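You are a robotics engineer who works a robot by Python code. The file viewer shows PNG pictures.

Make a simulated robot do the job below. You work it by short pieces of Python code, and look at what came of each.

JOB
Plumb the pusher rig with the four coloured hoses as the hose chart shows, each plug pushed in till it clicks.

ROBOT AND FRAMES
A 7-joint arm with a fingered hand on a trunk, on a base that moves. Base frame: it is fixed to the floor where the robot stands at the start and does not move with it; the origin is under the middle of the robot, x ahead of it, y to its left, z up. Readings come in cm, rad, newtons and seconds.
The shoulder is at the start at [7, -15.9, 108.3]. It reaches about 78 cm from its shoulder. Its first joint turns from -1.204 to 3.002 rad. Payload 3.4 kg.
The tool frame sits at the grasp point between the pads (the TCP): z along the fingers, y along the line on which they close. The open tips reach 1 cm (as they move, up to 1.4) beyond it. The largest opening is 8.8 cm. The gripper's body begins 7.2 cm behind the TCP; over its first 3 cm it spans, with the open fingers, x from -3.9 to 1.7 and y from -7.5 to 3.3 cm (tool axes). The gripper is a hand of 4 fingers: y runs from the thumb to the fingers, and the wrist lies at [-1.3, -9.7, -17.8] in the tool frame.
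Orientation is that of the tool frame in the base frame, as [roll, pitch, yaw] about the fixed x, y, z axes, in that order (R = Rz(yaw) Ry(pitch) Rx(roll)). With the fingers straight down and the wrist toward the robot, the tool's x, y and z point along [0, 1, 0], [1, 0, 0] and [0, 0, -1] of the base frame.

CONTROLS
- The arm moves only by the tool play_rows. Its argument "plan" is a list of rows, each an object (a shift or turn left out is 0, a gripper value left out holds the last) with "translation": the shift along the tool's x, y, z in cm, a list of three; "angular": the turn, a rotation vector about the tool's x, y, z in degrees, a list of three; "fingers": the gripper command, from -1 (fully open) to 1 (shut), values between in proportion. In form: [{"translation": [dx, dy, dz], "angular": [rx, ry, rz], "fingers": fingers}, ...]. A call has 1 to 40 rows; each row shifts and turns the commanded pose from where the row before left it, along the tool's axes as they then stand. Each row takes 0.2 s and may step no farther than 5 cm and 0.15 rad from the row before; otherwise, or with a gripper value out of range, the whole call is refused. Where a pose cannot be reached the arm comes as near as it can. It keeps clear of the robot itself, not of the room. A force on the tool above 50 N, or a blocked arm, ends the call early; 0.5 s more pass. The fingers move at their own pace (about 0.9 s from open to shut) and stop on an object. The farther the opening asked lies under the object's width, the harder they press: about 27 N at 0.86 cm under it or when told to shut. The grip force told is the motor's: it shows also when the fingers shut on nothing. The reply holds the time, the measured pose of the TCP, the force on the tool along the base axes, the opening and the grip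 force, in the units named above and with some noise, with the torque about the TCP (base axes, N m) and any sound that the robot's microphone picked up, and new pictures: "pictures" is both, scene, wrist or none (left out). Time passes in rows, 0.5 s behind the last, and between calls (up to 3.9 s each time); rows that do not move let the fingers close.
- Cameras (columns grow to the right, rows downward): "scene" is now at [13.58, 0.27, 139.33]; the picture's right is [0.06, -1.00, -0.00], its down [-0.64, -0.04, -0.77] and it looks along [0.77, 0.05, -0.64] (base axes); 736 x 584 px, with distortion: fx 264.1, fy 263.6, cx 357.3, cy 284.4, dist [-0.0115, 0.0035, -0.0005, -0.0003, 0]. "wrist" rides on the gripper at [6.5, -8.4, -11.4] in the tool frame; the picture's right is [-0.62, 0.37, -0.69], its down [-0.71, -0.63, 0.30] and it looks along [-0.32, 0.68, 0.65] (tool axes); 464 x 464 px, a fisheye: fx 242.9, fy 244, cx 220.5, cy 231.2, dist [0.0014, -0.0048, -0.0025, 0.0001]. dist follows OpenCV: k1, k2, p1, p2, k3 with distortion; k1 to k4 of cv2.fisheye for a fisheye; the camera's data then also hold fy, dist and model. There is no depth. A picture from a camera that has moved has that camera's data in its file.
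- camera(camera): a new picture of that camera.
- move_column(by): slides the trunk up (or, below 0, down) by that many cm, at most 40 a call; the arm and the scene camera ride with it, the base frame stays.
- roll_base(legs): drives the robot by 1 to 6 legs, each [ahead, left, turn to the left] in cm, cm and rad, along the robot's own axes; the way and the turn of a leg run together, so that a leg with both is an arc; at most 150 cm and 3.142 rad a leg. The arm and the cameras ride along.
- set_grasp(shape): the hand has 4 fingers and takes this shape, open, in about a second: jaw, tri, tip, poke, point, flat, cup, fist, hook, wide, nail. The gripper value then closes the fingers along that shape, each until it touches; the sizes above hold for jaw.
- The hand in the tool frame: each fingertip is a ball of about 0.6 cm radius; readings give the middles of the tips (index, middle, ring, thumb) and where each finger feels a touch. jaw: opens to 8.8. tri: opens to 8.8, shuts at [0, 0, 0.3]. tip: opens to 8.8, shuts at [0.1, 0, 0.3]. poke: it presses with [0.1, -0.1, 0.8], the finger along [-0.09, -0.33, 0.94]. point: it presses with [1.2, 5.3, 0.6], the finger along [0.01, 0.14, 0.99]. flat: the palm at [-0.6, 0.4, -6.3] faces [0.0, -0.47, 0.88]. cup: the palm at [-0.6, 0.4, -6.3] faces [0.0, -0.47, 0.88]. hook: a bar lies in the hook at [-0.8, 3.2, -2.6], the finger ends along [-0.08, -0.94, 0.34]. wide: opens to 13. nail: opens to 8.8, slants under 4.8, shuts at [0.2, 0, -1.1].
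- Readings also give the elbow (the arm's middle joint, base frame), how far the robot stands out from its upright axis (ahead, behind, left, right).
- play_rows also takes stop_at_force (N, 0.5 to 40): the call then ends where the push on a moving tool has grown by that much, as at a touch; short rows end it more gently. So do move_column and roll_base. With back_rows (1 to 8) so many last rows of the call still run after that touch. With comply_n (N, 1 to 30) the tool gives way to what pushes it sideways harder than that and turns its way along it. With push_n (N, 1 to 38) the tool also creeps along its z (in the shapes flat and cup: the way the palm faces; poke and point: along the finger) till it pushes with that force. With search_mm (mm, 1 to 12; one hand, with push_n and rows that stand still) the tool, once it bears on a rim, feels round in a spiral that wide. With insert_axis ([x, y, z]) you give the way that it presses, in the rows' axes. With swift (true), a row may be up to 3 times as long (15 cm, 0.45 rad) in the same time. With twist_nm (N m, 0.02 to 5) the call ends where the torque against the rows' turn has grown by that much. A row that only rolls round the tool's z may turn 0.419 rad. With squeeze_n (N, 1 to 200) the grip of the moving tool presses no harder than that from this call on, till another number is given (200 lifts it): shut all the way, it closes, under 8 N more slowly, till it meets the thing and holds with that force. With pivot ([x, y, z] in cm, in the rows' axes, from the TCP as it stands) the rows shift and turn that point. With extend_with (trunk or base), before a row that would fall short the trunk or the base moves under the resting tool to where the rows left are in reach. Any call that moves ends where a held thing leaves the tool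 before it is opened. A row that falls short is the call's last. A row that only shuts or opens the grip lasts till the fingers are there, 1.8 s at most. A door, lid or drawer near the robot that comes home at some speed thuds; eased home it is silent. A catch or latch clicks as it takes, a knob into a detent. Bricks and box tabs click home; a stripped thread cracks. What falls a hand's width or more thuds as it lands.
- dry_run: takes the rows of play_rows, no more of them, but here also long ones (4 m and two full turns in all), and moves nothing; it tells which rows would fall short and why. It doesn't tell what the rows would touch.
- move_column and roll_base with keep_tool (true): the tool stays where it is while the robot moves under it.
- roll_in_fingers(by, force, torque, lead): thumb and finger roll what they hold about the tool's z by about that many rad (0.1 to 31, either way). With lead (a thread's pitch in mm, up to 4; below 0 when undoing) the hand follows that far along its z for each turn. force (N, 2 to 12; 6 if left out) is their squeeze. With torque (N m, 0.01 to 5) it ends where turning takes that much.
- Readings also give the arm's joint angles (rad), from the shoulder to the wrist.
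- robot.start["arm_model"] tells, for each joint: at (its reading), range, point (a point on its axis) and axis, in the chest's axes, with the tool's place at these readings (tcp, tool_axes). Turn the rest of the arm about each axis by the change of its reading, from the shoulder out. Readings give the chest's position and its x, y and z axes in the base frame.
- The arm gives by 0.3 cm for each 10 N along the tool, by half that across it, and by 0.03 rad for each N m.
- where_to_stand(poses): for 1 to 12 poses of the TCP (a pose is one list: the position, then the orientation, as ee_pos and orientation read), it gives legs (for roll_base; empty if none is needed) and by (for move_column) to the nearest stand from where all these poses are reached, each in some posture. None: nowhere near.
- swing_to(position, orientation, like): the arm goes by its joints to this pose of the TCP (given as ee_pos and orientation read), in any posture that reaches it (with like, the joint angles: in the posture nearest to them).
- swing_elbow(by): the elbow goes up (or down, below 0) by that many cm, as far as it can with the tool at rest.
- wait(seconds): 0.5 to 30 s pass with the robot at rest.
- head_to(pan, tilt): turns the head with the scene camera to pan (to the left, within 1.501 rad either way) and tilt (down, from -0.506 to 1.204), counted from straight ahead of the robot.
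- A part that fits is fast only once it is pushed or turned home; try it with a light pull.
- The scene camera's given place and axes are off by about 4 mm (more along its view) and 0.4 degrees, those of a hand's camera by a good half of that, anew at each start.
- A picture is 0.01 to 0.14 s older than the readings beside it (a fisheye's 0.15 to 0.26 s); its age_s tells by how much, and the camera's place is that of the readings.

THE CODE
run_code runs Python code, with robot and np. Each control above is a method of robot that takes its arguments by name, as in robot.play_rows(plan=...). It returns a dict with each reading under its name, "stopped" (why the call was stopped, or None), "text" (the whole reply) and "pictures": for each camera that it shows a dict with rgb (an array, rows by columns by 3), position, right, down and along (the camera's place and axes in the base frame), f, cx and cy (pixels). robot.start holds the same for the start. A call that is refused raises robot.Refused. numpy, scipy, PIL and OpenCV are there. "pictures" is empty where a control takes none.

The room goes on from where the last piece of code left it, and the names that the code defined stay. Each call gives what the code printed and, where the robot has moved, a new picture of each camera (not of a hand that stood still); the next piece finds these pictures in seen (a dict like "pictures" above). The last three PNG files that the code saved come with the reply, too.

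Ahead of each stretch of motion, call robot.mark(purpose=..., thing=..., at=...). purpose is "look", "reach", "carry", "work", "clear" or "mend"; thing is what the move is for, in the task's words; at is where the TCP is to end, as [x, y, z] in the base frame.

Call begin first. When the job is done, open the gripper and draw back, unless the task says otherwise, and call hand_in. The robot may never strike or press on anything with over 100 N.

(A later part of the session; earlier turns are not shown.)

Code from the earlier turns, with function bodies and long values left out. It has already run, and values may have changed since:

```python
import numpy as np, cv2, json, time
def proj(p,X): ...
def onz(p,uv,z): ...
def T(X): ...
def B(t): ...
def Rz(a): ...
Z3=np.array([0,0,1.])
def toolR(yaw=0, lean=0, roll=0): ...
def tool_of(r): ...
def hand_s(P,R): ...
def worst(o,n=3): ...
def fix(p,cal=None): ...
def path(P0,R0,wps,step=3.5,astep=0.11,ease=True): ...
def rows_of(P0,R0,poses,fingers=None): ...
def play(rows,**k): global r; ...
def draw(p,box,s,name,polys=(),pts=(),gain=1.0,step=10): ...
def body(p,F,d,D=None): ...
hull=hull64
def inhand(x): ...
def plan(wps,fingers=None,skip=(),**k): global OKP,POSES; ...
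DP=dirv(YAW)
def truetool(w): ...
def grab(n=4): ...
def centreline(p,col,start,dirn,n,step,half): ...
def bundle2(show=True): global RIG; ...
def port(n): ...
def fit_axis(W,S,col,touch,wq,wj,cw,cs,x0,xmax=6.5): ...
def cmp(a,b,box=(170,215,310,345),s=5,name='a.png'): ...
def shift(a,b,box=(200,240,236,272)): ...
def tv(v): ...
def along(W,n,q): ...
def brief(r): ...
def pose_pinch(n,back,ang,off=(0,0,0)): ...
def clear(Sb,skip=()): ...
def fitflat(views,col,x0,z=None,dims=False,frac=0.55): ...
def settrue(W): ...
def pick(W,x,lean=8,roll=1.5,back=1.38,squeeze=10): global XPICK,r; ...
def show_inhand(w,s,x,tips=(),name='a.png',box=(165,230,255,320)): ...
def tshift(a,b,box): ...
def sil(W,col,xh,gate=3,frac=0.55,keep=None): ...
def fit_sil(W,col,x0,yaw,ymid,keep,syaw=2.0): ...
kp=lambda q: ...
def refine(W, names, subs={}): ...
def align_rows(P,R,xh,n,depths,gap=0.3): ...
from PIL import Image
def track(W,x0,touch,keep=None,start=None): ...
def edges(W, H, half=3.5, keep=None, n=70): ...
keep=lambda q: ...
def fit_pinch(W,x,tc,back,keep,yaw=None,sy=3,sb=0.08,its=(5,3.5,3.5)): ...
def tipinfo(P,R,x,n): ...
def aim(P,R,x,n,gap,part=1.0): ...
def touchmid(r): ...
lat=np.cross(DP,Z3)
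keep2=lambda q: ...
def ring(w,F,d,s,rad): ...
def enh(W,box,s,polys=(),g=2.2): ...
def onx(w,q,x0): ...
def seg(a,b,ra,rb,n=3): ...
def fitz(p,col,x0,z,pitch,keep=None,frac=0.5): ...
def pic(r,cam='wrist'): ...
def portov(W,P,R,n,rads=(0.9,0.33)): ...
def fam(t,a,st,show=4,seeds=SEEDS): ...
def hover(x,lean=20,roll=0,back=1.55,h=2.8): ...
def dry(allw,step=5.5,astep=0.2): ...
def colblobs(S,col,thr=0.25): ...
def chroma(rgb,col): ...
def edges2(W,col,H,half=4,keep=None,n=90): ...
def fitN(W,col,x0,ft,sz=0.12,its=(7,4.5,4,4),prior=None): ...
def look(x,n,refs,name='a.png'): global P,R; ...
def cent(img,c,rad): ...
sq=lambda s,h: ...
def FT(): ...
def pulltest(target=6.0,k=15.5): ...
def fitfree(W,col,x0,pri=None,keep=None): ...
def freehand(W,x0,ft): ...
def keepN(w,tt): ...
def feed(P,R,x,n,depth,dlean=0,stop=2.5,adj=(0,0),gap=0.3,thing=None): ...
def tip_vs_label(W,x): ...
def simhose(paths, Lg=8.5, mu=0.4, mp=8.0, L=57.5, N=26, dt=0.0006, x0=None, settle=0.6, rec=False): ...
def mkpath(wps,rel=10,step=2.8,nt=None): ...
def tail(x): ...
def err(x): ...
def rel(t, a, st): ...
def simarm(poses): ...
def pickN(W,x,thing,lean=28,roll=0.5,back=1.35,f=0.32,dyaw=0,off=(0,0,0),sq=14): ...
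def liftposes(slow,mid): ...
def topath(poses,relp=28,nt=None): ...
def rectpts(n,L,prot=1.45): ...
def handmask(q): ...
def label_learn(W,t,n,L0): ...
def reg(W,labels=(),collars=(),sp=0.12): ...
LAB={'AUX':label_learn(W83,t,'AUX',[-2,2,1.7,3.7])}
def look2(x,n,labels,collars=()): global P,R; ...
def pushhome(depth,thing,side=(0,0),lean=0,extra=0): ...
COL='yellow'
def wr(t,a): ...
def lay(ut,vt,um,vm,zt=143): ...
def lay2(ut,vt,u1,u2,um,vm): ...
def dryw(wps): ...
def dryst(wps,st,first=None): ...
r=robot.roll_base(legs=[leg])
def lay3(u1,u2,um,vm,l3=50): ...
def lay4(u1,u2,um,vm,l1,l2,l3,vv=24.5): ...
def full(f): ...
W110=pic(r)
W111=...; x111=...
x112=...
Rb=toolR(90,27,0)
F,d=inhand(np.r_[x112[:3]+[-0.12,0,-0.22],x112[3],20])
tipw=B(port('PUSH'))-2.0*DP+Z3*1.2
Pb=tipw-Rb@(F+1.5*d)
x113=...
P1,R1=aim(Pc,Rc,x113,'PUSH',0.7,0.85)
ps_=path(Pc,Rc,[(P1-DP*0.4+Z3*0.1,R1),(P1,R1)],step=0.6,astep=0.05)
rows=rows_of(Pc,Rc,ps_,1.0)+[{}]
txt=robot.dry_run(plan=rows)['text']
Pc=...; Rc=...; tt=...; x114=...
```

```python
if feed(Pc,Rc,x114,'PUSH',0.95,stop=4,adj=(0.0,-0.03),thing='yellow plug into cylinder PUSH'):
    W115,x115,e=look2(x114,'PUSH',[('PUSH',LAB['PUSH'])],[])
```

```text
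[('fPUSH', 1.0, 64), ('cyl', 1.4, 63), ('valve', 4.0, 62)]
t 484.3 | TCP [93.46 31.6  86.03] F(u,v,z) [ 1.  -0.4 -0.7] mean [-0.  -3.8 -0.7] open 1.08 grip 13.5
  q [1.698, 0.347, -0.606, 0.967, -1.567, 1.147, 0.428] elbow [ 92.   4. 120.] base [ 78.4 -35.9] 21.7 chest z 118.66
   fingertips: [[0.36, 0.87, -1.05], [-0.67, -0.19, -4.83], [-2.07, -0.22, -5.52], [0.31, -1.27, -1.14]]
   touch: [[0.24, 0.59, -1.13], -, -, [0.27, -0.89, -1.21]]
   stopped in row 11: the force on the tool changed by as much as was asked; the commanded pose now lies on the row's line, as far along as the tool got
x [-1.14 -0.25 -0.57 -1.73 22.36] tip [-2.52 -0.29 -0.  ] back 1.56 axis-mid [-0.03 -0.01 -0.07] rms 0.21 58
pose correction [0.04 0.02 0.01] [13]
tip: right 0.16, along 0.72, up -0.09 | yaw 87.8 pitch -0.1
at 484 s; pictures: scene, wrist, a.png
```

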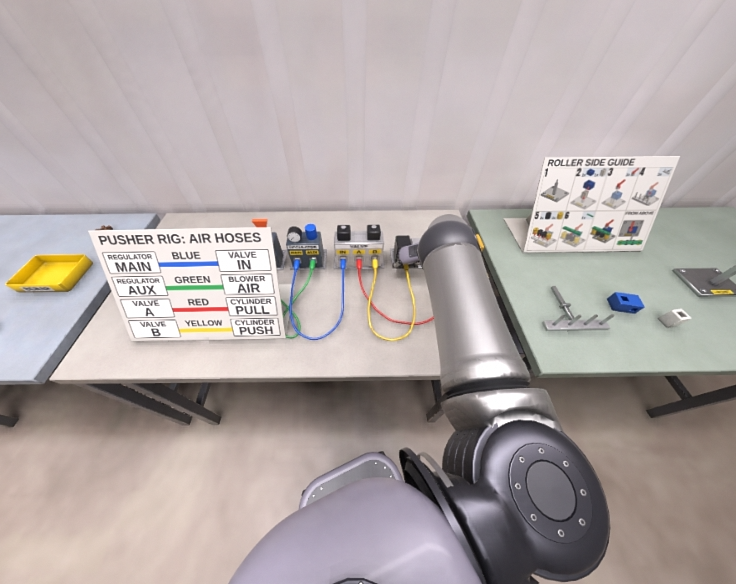

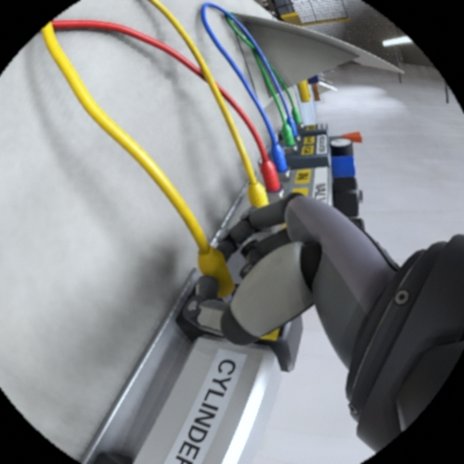

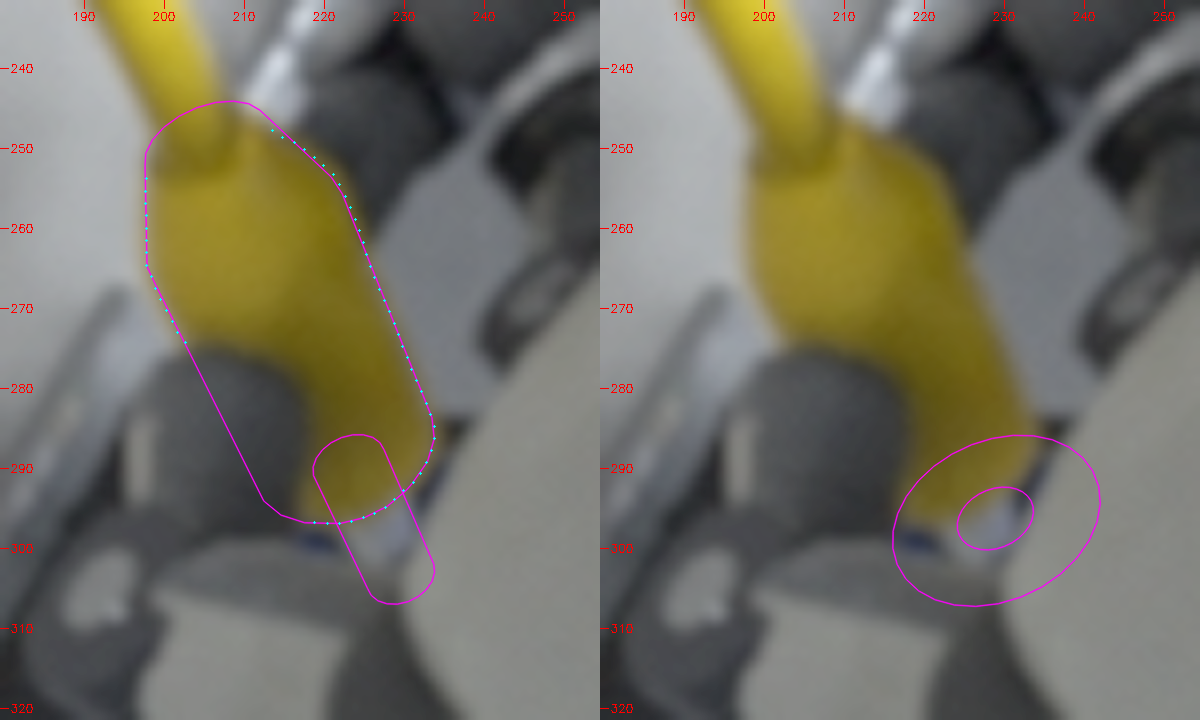

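```python
ok=pushhome(0.68,'yellow plug into cylinder PUSH',side=(0.02,0.0),lean=1); print(ok)
W116=pic(r); x116,im=fitN(W116,COL,x115,r['fingertips']); P,R=W116['tool']; tipinfo(P,R,x116,'PUSH')
Image.fromarray(np.hstack([im,draw(W116,(180,232,255,322),8,None,portov(W116,P,R,'PUSH'),gain=1.4)])).save('a.png')
```

```text
t 485.4 | TCP [93.37 31.64 85.95] F(u,v,z) [ 0.1 -3.5 -0.7] mean [-0.5 -4.2 -1.5] open 1.01 grip 27.0
  q [1.698, 0.347, -0.6, 0.97, -1.559, 1.141, 0.414] elbow [ 92.   4. 120.] base [ 78.4 -35.9] 21.7 chest z 118.63
   fingertips: [[0.37, 0.97, -1.08], [-0.67, -0.19, -4.83], [-2.07, -0.22, -5.52], [0.28, -1.16, -1.3]]
   touch: [[0.06, 0.59, -1.0], -, -, [0.25, -0.9, -1.2]]
push 2.1923430802993145
t 488.1 | TCP [93.51 32.96 85.76] F(u,v,z) [ -0.3 -21.5  -3.4] mean None open 1.0 grip 27.0
  q [1.613, 0.384, -0.6, 0.789, -1.576, 1.159, 0.518] elbow [ 93.   4. 118.] base [ 78.4 -36. ] 21.7 chest z 118.71
   fingertips: [[0.44, 1.07, -1.13], [-0.67, -0.19, -4.83], [-2.07, -0.22, -5.52], [0.47, -1.13, -1.26]]
   touch: [[0.19, 0.68, -0.95], -, -, [0.53, -0.89, -1.28]]
   heard: snap
True
x [-0.98 -0.09 -0.63 -1.49 22.05] tip [-2.37 -0.13 -0.06] back 1.54 axis-mid [-0.   -0.03 -0.01] rms 0.23 57
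tip: right -0.03, along 1.95, up -0.03 | yaw 88.3 pitch 0.8
at 488 s; pictures: scene, wrist, a.png
```

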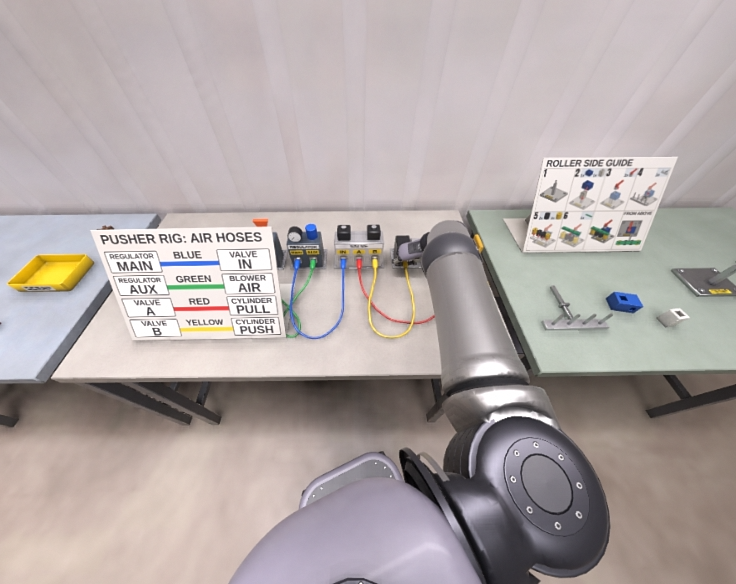

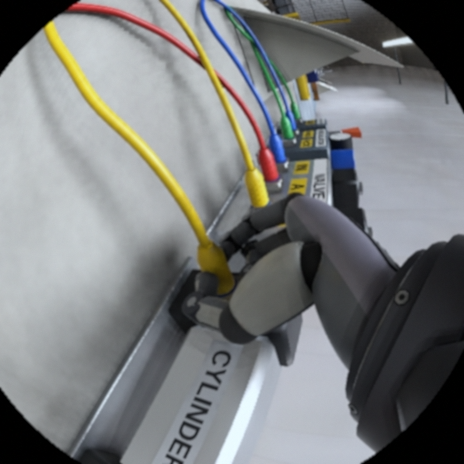

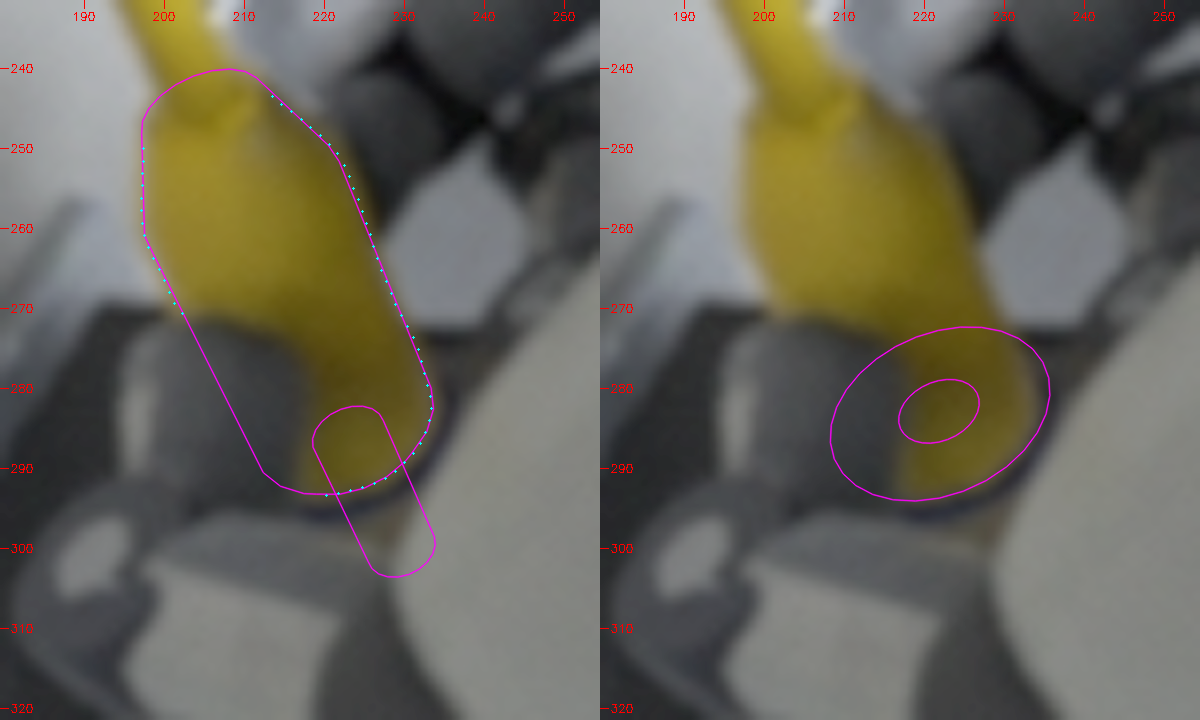

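```python
P,R=tool_of(r); robot.mark(purpose='work',thing='light pull on the yellow plug in cylinder PUSH',at=(P-DP*0.7).tolist())
f=pulltest(6.0,16); print('pull',f)
W117=pic(r); x117,im=fitN(W117,COL,x116,r['fingertips']); P,R=W117['tool']; tipinfo(P,R,x117,'PUSH')
Image.fromarray(np.hstack([im,draw(W117,(180,232,255,322),8,None,portov(W117,P,R,'PUSH'),gain=1.4)])).save('a.png')
```

```text
t 489.4 | TCP [93.5  32.52 85.91] F(u,v,z) [ 4.3  7.7 -0.4] mean [ 2.7  7.4 -0.1] open 0.85 grip 27.3
  q [1.677, 0.356, -0.604, 0.918, -1.557, 1.145, 0.442] elbow [ 92.   5. 119.] base [ 78.4 -35.9] 21.7 chest z 118.65
   fingertips: [[0.34, 0.98, -1.11], [-0.67, -0.19, -4.83], [-2.07, -0.22, -5.52], [0.23, -1.18, -1.23]]
   touch: [[0.21, 0.69, -1.04], -, -, [0.17, -0.77, -1.32]]
pull 7.397160892241836
x [-1.23 -0.18 -0.59 -2.51 21.78] tip [-2.62 -0.24 -0.04] back 1.62 axis-mid [-0.01 -0.02 -0.02] rms 0.31 53
tip: right 0.20, along 1.71, up 0.01 | yaw 86.9 pitch 1.5
at 489 s; pictures: scene, wrist, a.png
```

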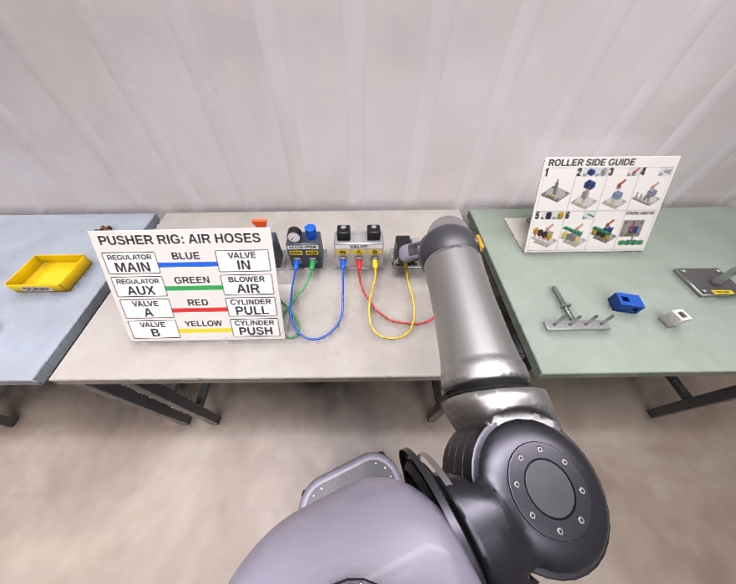

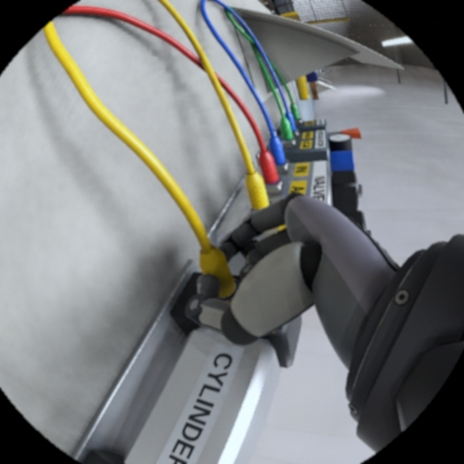

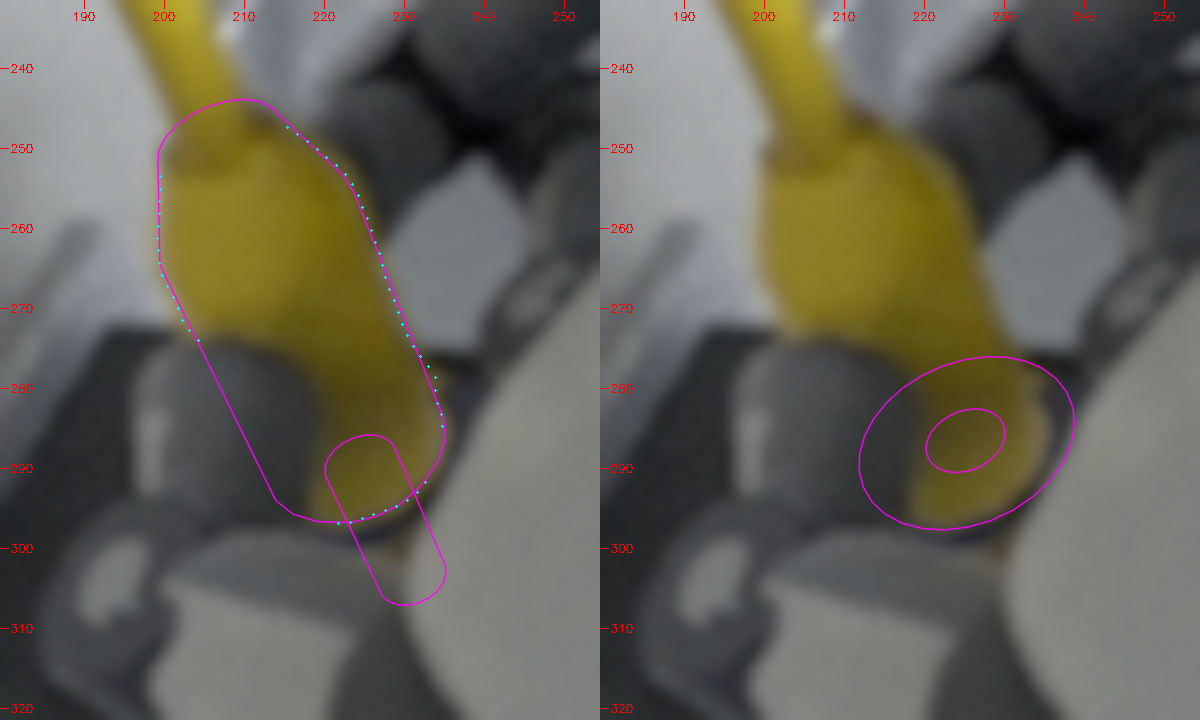

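```python
P,R=tool_of(r); P1=P+DP*0.42+lat*0.05
w=path(P1,R,[(P1-R[:,2]*4,R),(B((100,25,97)),toolR(88,27,0)),(B((113,18,106)),toolR(84,30,0))],step=3.2,astep=0.1)
rows=rows_of(P,R,[(P1,R)],1.0)+[{'fingers':0.34}]+rows_of(P1,R,w,0.34)
for q in rows[6:]: q['fingers']=-1.0
txt=robot.dry_run(plan=rows)['text']; print(txt[:60],len(rows),[T(p).round(0).tolist() for p,_ in w[:5]],simarm(w))
if txt.startswith('every'):
    robot.mark(purpose='clear',thing='yellow plug in cylinder PUSH; hand clear of the rig',at=w[-1][0].tolist())
    play(rows,pictures='both')
    Wf,Sf=grab(6); draw(Sf,(70,200,520,390),3,'s.png'); draw(Sf,(265,215,495,290),7,'a.png')
    Image.fromarray(cv2.resize(Wf['rgb'],None,fx=2.5,fy=2.5,interpolation=cv2.INTER_CUBIC)).save('w.png')
```

```text
every row is in reach
fingertips at the last pose, as now be 14 [[93.0, 32.0, 87.0], [94.0, 31.0, 90.0], [95.0, 30.0, 92.0], [97.0, 28.0, 94.0], [99.0, 26.0, 96.0]] (('cyl', 12.2, 15), array([ 2.4 ,  0.46, -1.19,  1.55, -1.8 ,  1.49,  0.08]))
t 494.2 | TCP [112.87  17.76 106.38] F(u,v,z) [-0.2  0.   0.2] mean None open 8.1 grip 0.1
  q [2.409, 0.438, -1.203, 1.553, -1.81, 1.491, 0.084] elbow [ 98.  -3. 136.] base [ 78.4 -35.9] 21.7 chest z 118.64
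   fingertips: [[0.04, 4.83, 0.23], [-0.73, -0.29, -3.94], [-2.01, -0.54, -4.7], [0.02, -4.93, 0.01]]
at 500 s; pictures: scene, wrist, s.png, a.png, w.png
```

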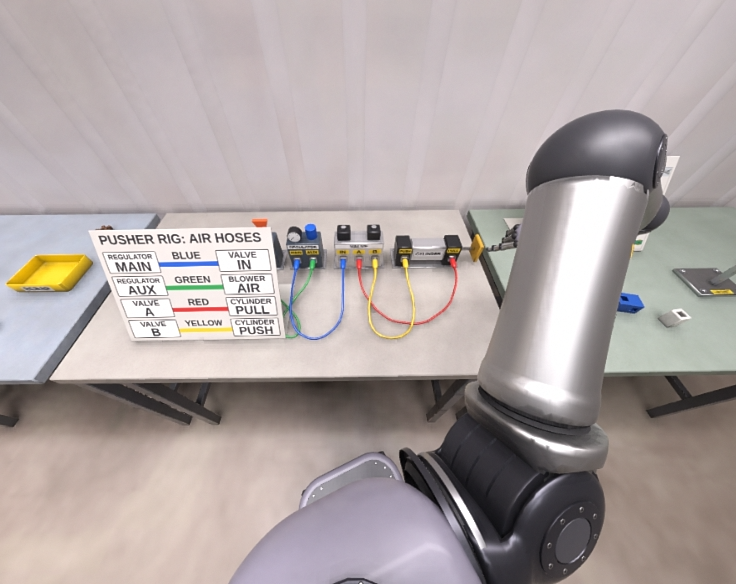

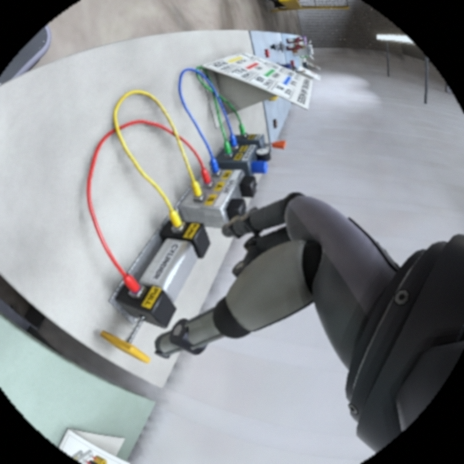

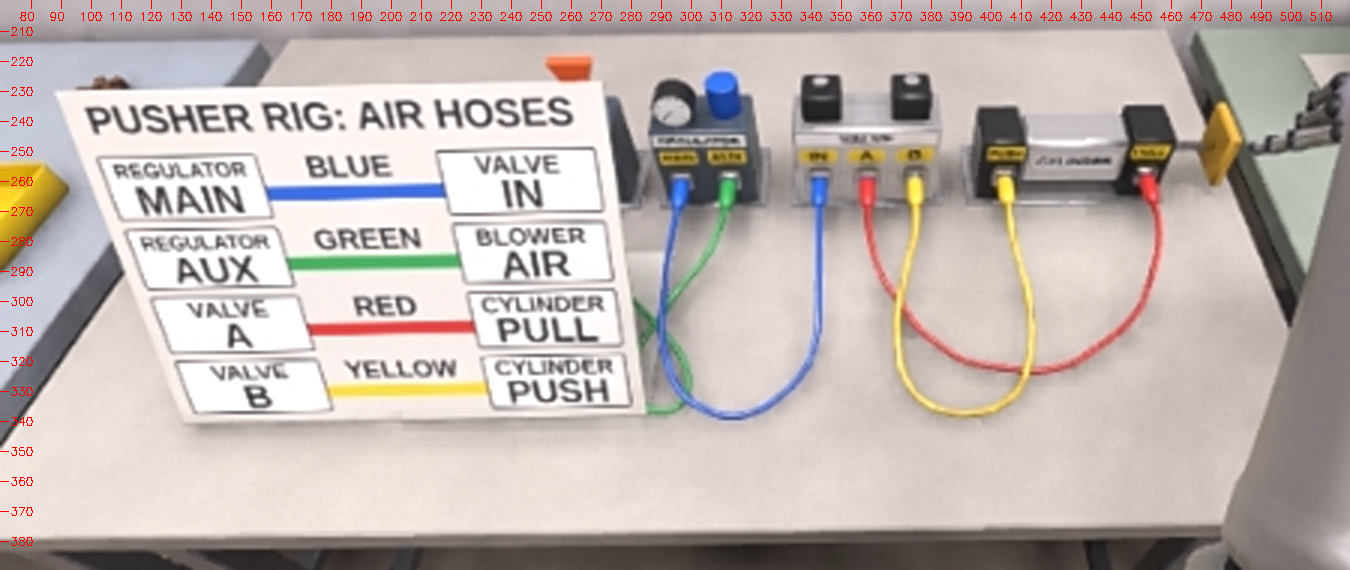

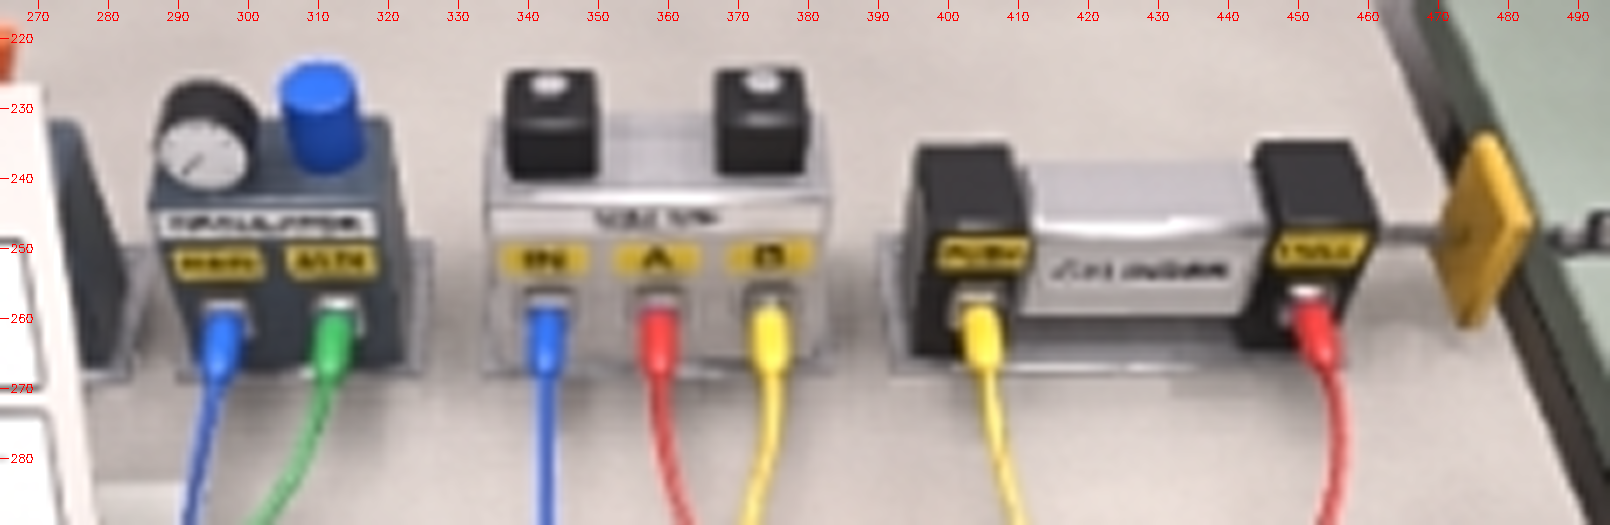

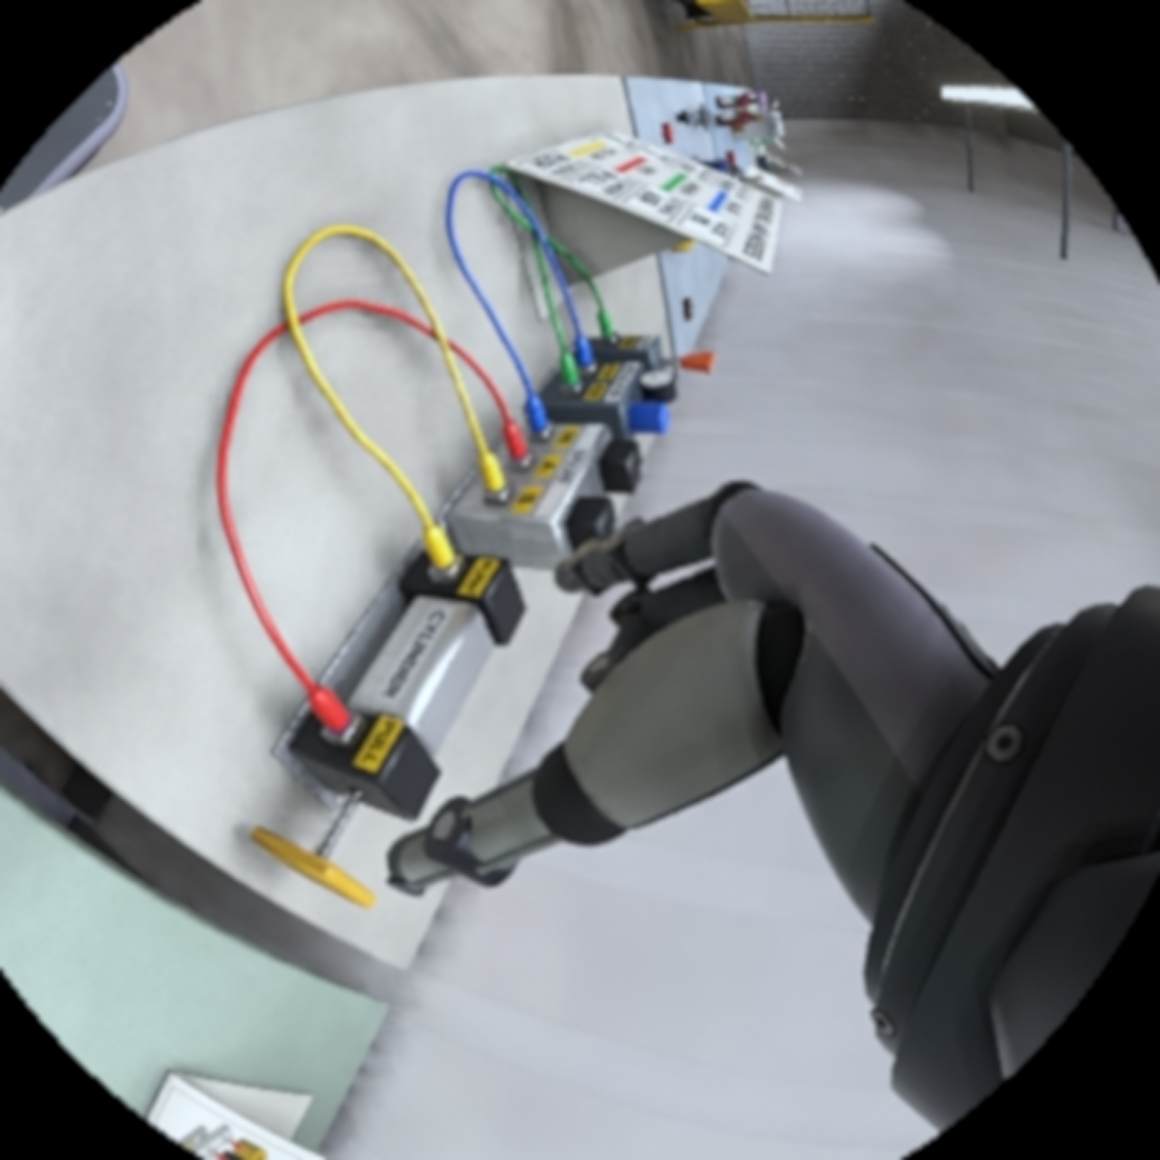

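```python
pw=fix(Wf); polys=[]
for n in ['AIR','MAIN','AUX','IN','A','B','PUSH','PULL']:
    polys.append(body(pw,B(port(n))-0.0*DP,DP))
draw(Wf,(115,115,265,310),6,'w.png',polys,gain=1.1)
ps=fix(Sf); now=T(onz(ps,np.array([[131,340.5],[284.8,337.5]]),82.2)); print('chart corners now',now.round(1))
S0=dict(robot.start['pictures']['scene'])
for k in ('position','right','down','along'): S0[k]=np.array(S0[k],float)
S0['rgb']=np.asarray(S0['rgb']); p0=fix(S0); q=proj(p0,B(now[0])),proj(p0,B(now[1])); print(q)
c=np.mean(q,0); draw(S0,(c[0]-90,c[1]-110,c[0]+90,c[1]+50),6,'a.png',pts=q)
```

```text
chart corners now [[16.2 10.1 82.2]
 [58.3  9.9 82.2]]
(array([397.178, 328.431]), array([499.438, 282.526]))
at 500 s; pictures: w.png, a.png
```

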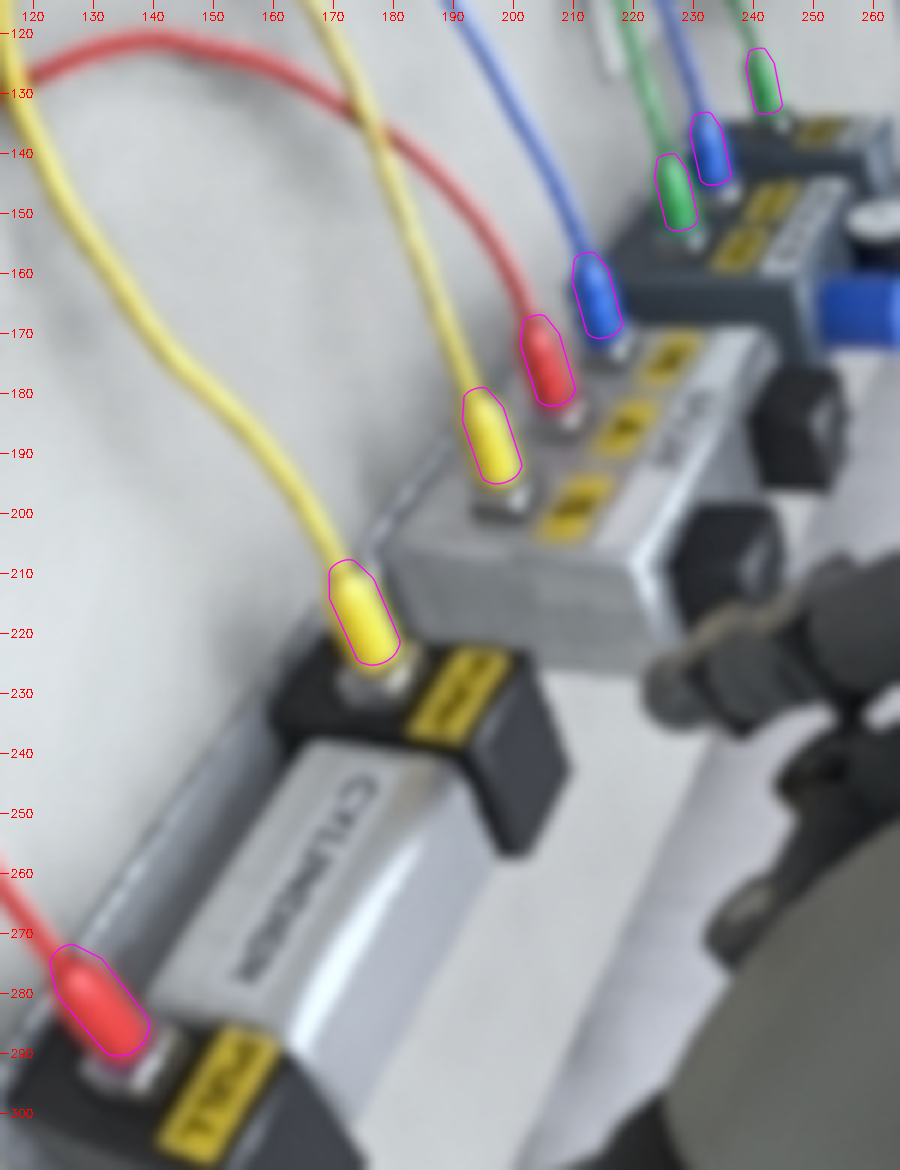

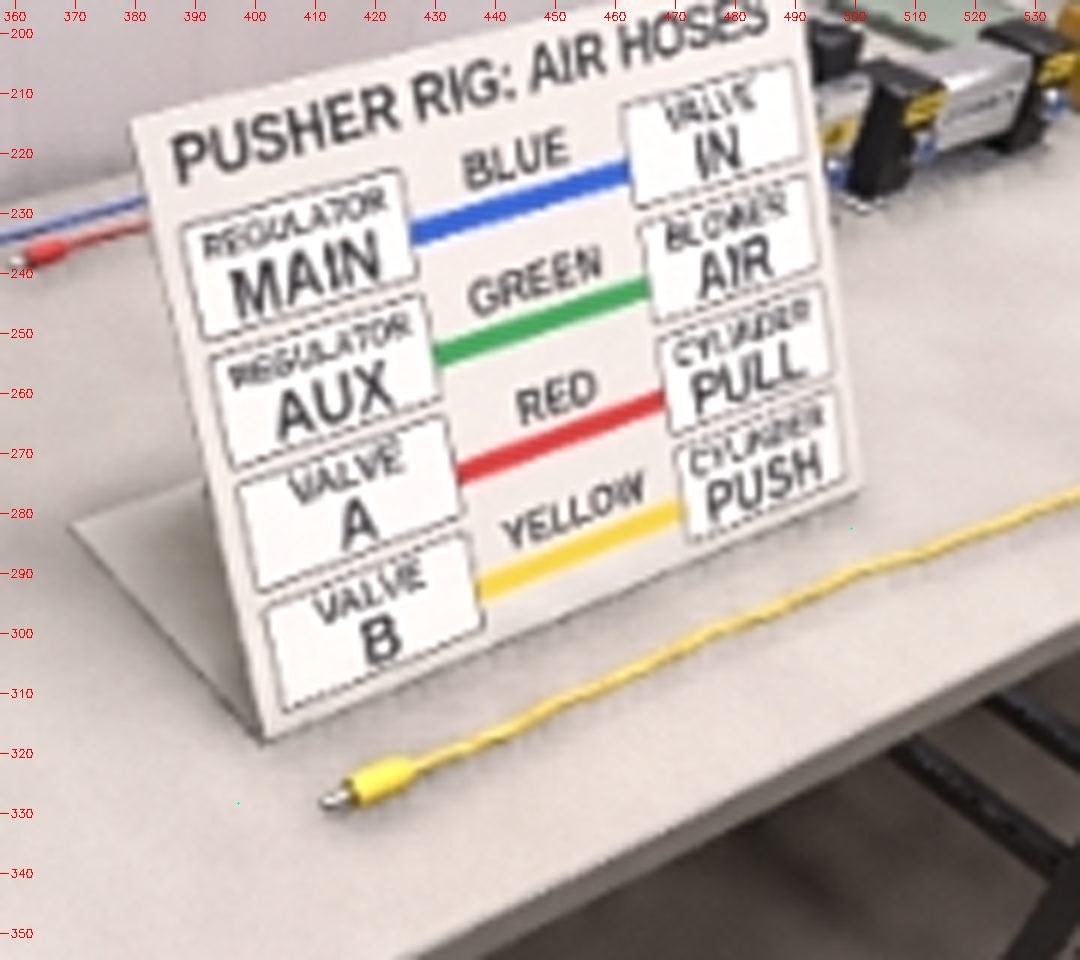

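```python
was=T(onz(p0,np.array([[401.6,318.0],[501.0,276.6]]),82.2)); print(was.round(1),(now-was).round(1),np.linalg.norm(now-was,axis=1).round(2),np.linalg.norm((now-was).mean(0)).round(2))
```

```text
[[19.6 12.8 82.2]
 [61.5 11.8 82.2]] [[-3.4 -2.6  0. ]
 [-3.2 -1.9  0. ]] [4.34 3.77] 4.05
at 500 s; pictures: none, as the robot has not moved
```

Request:
hand_in()

```text
Handed in.
```

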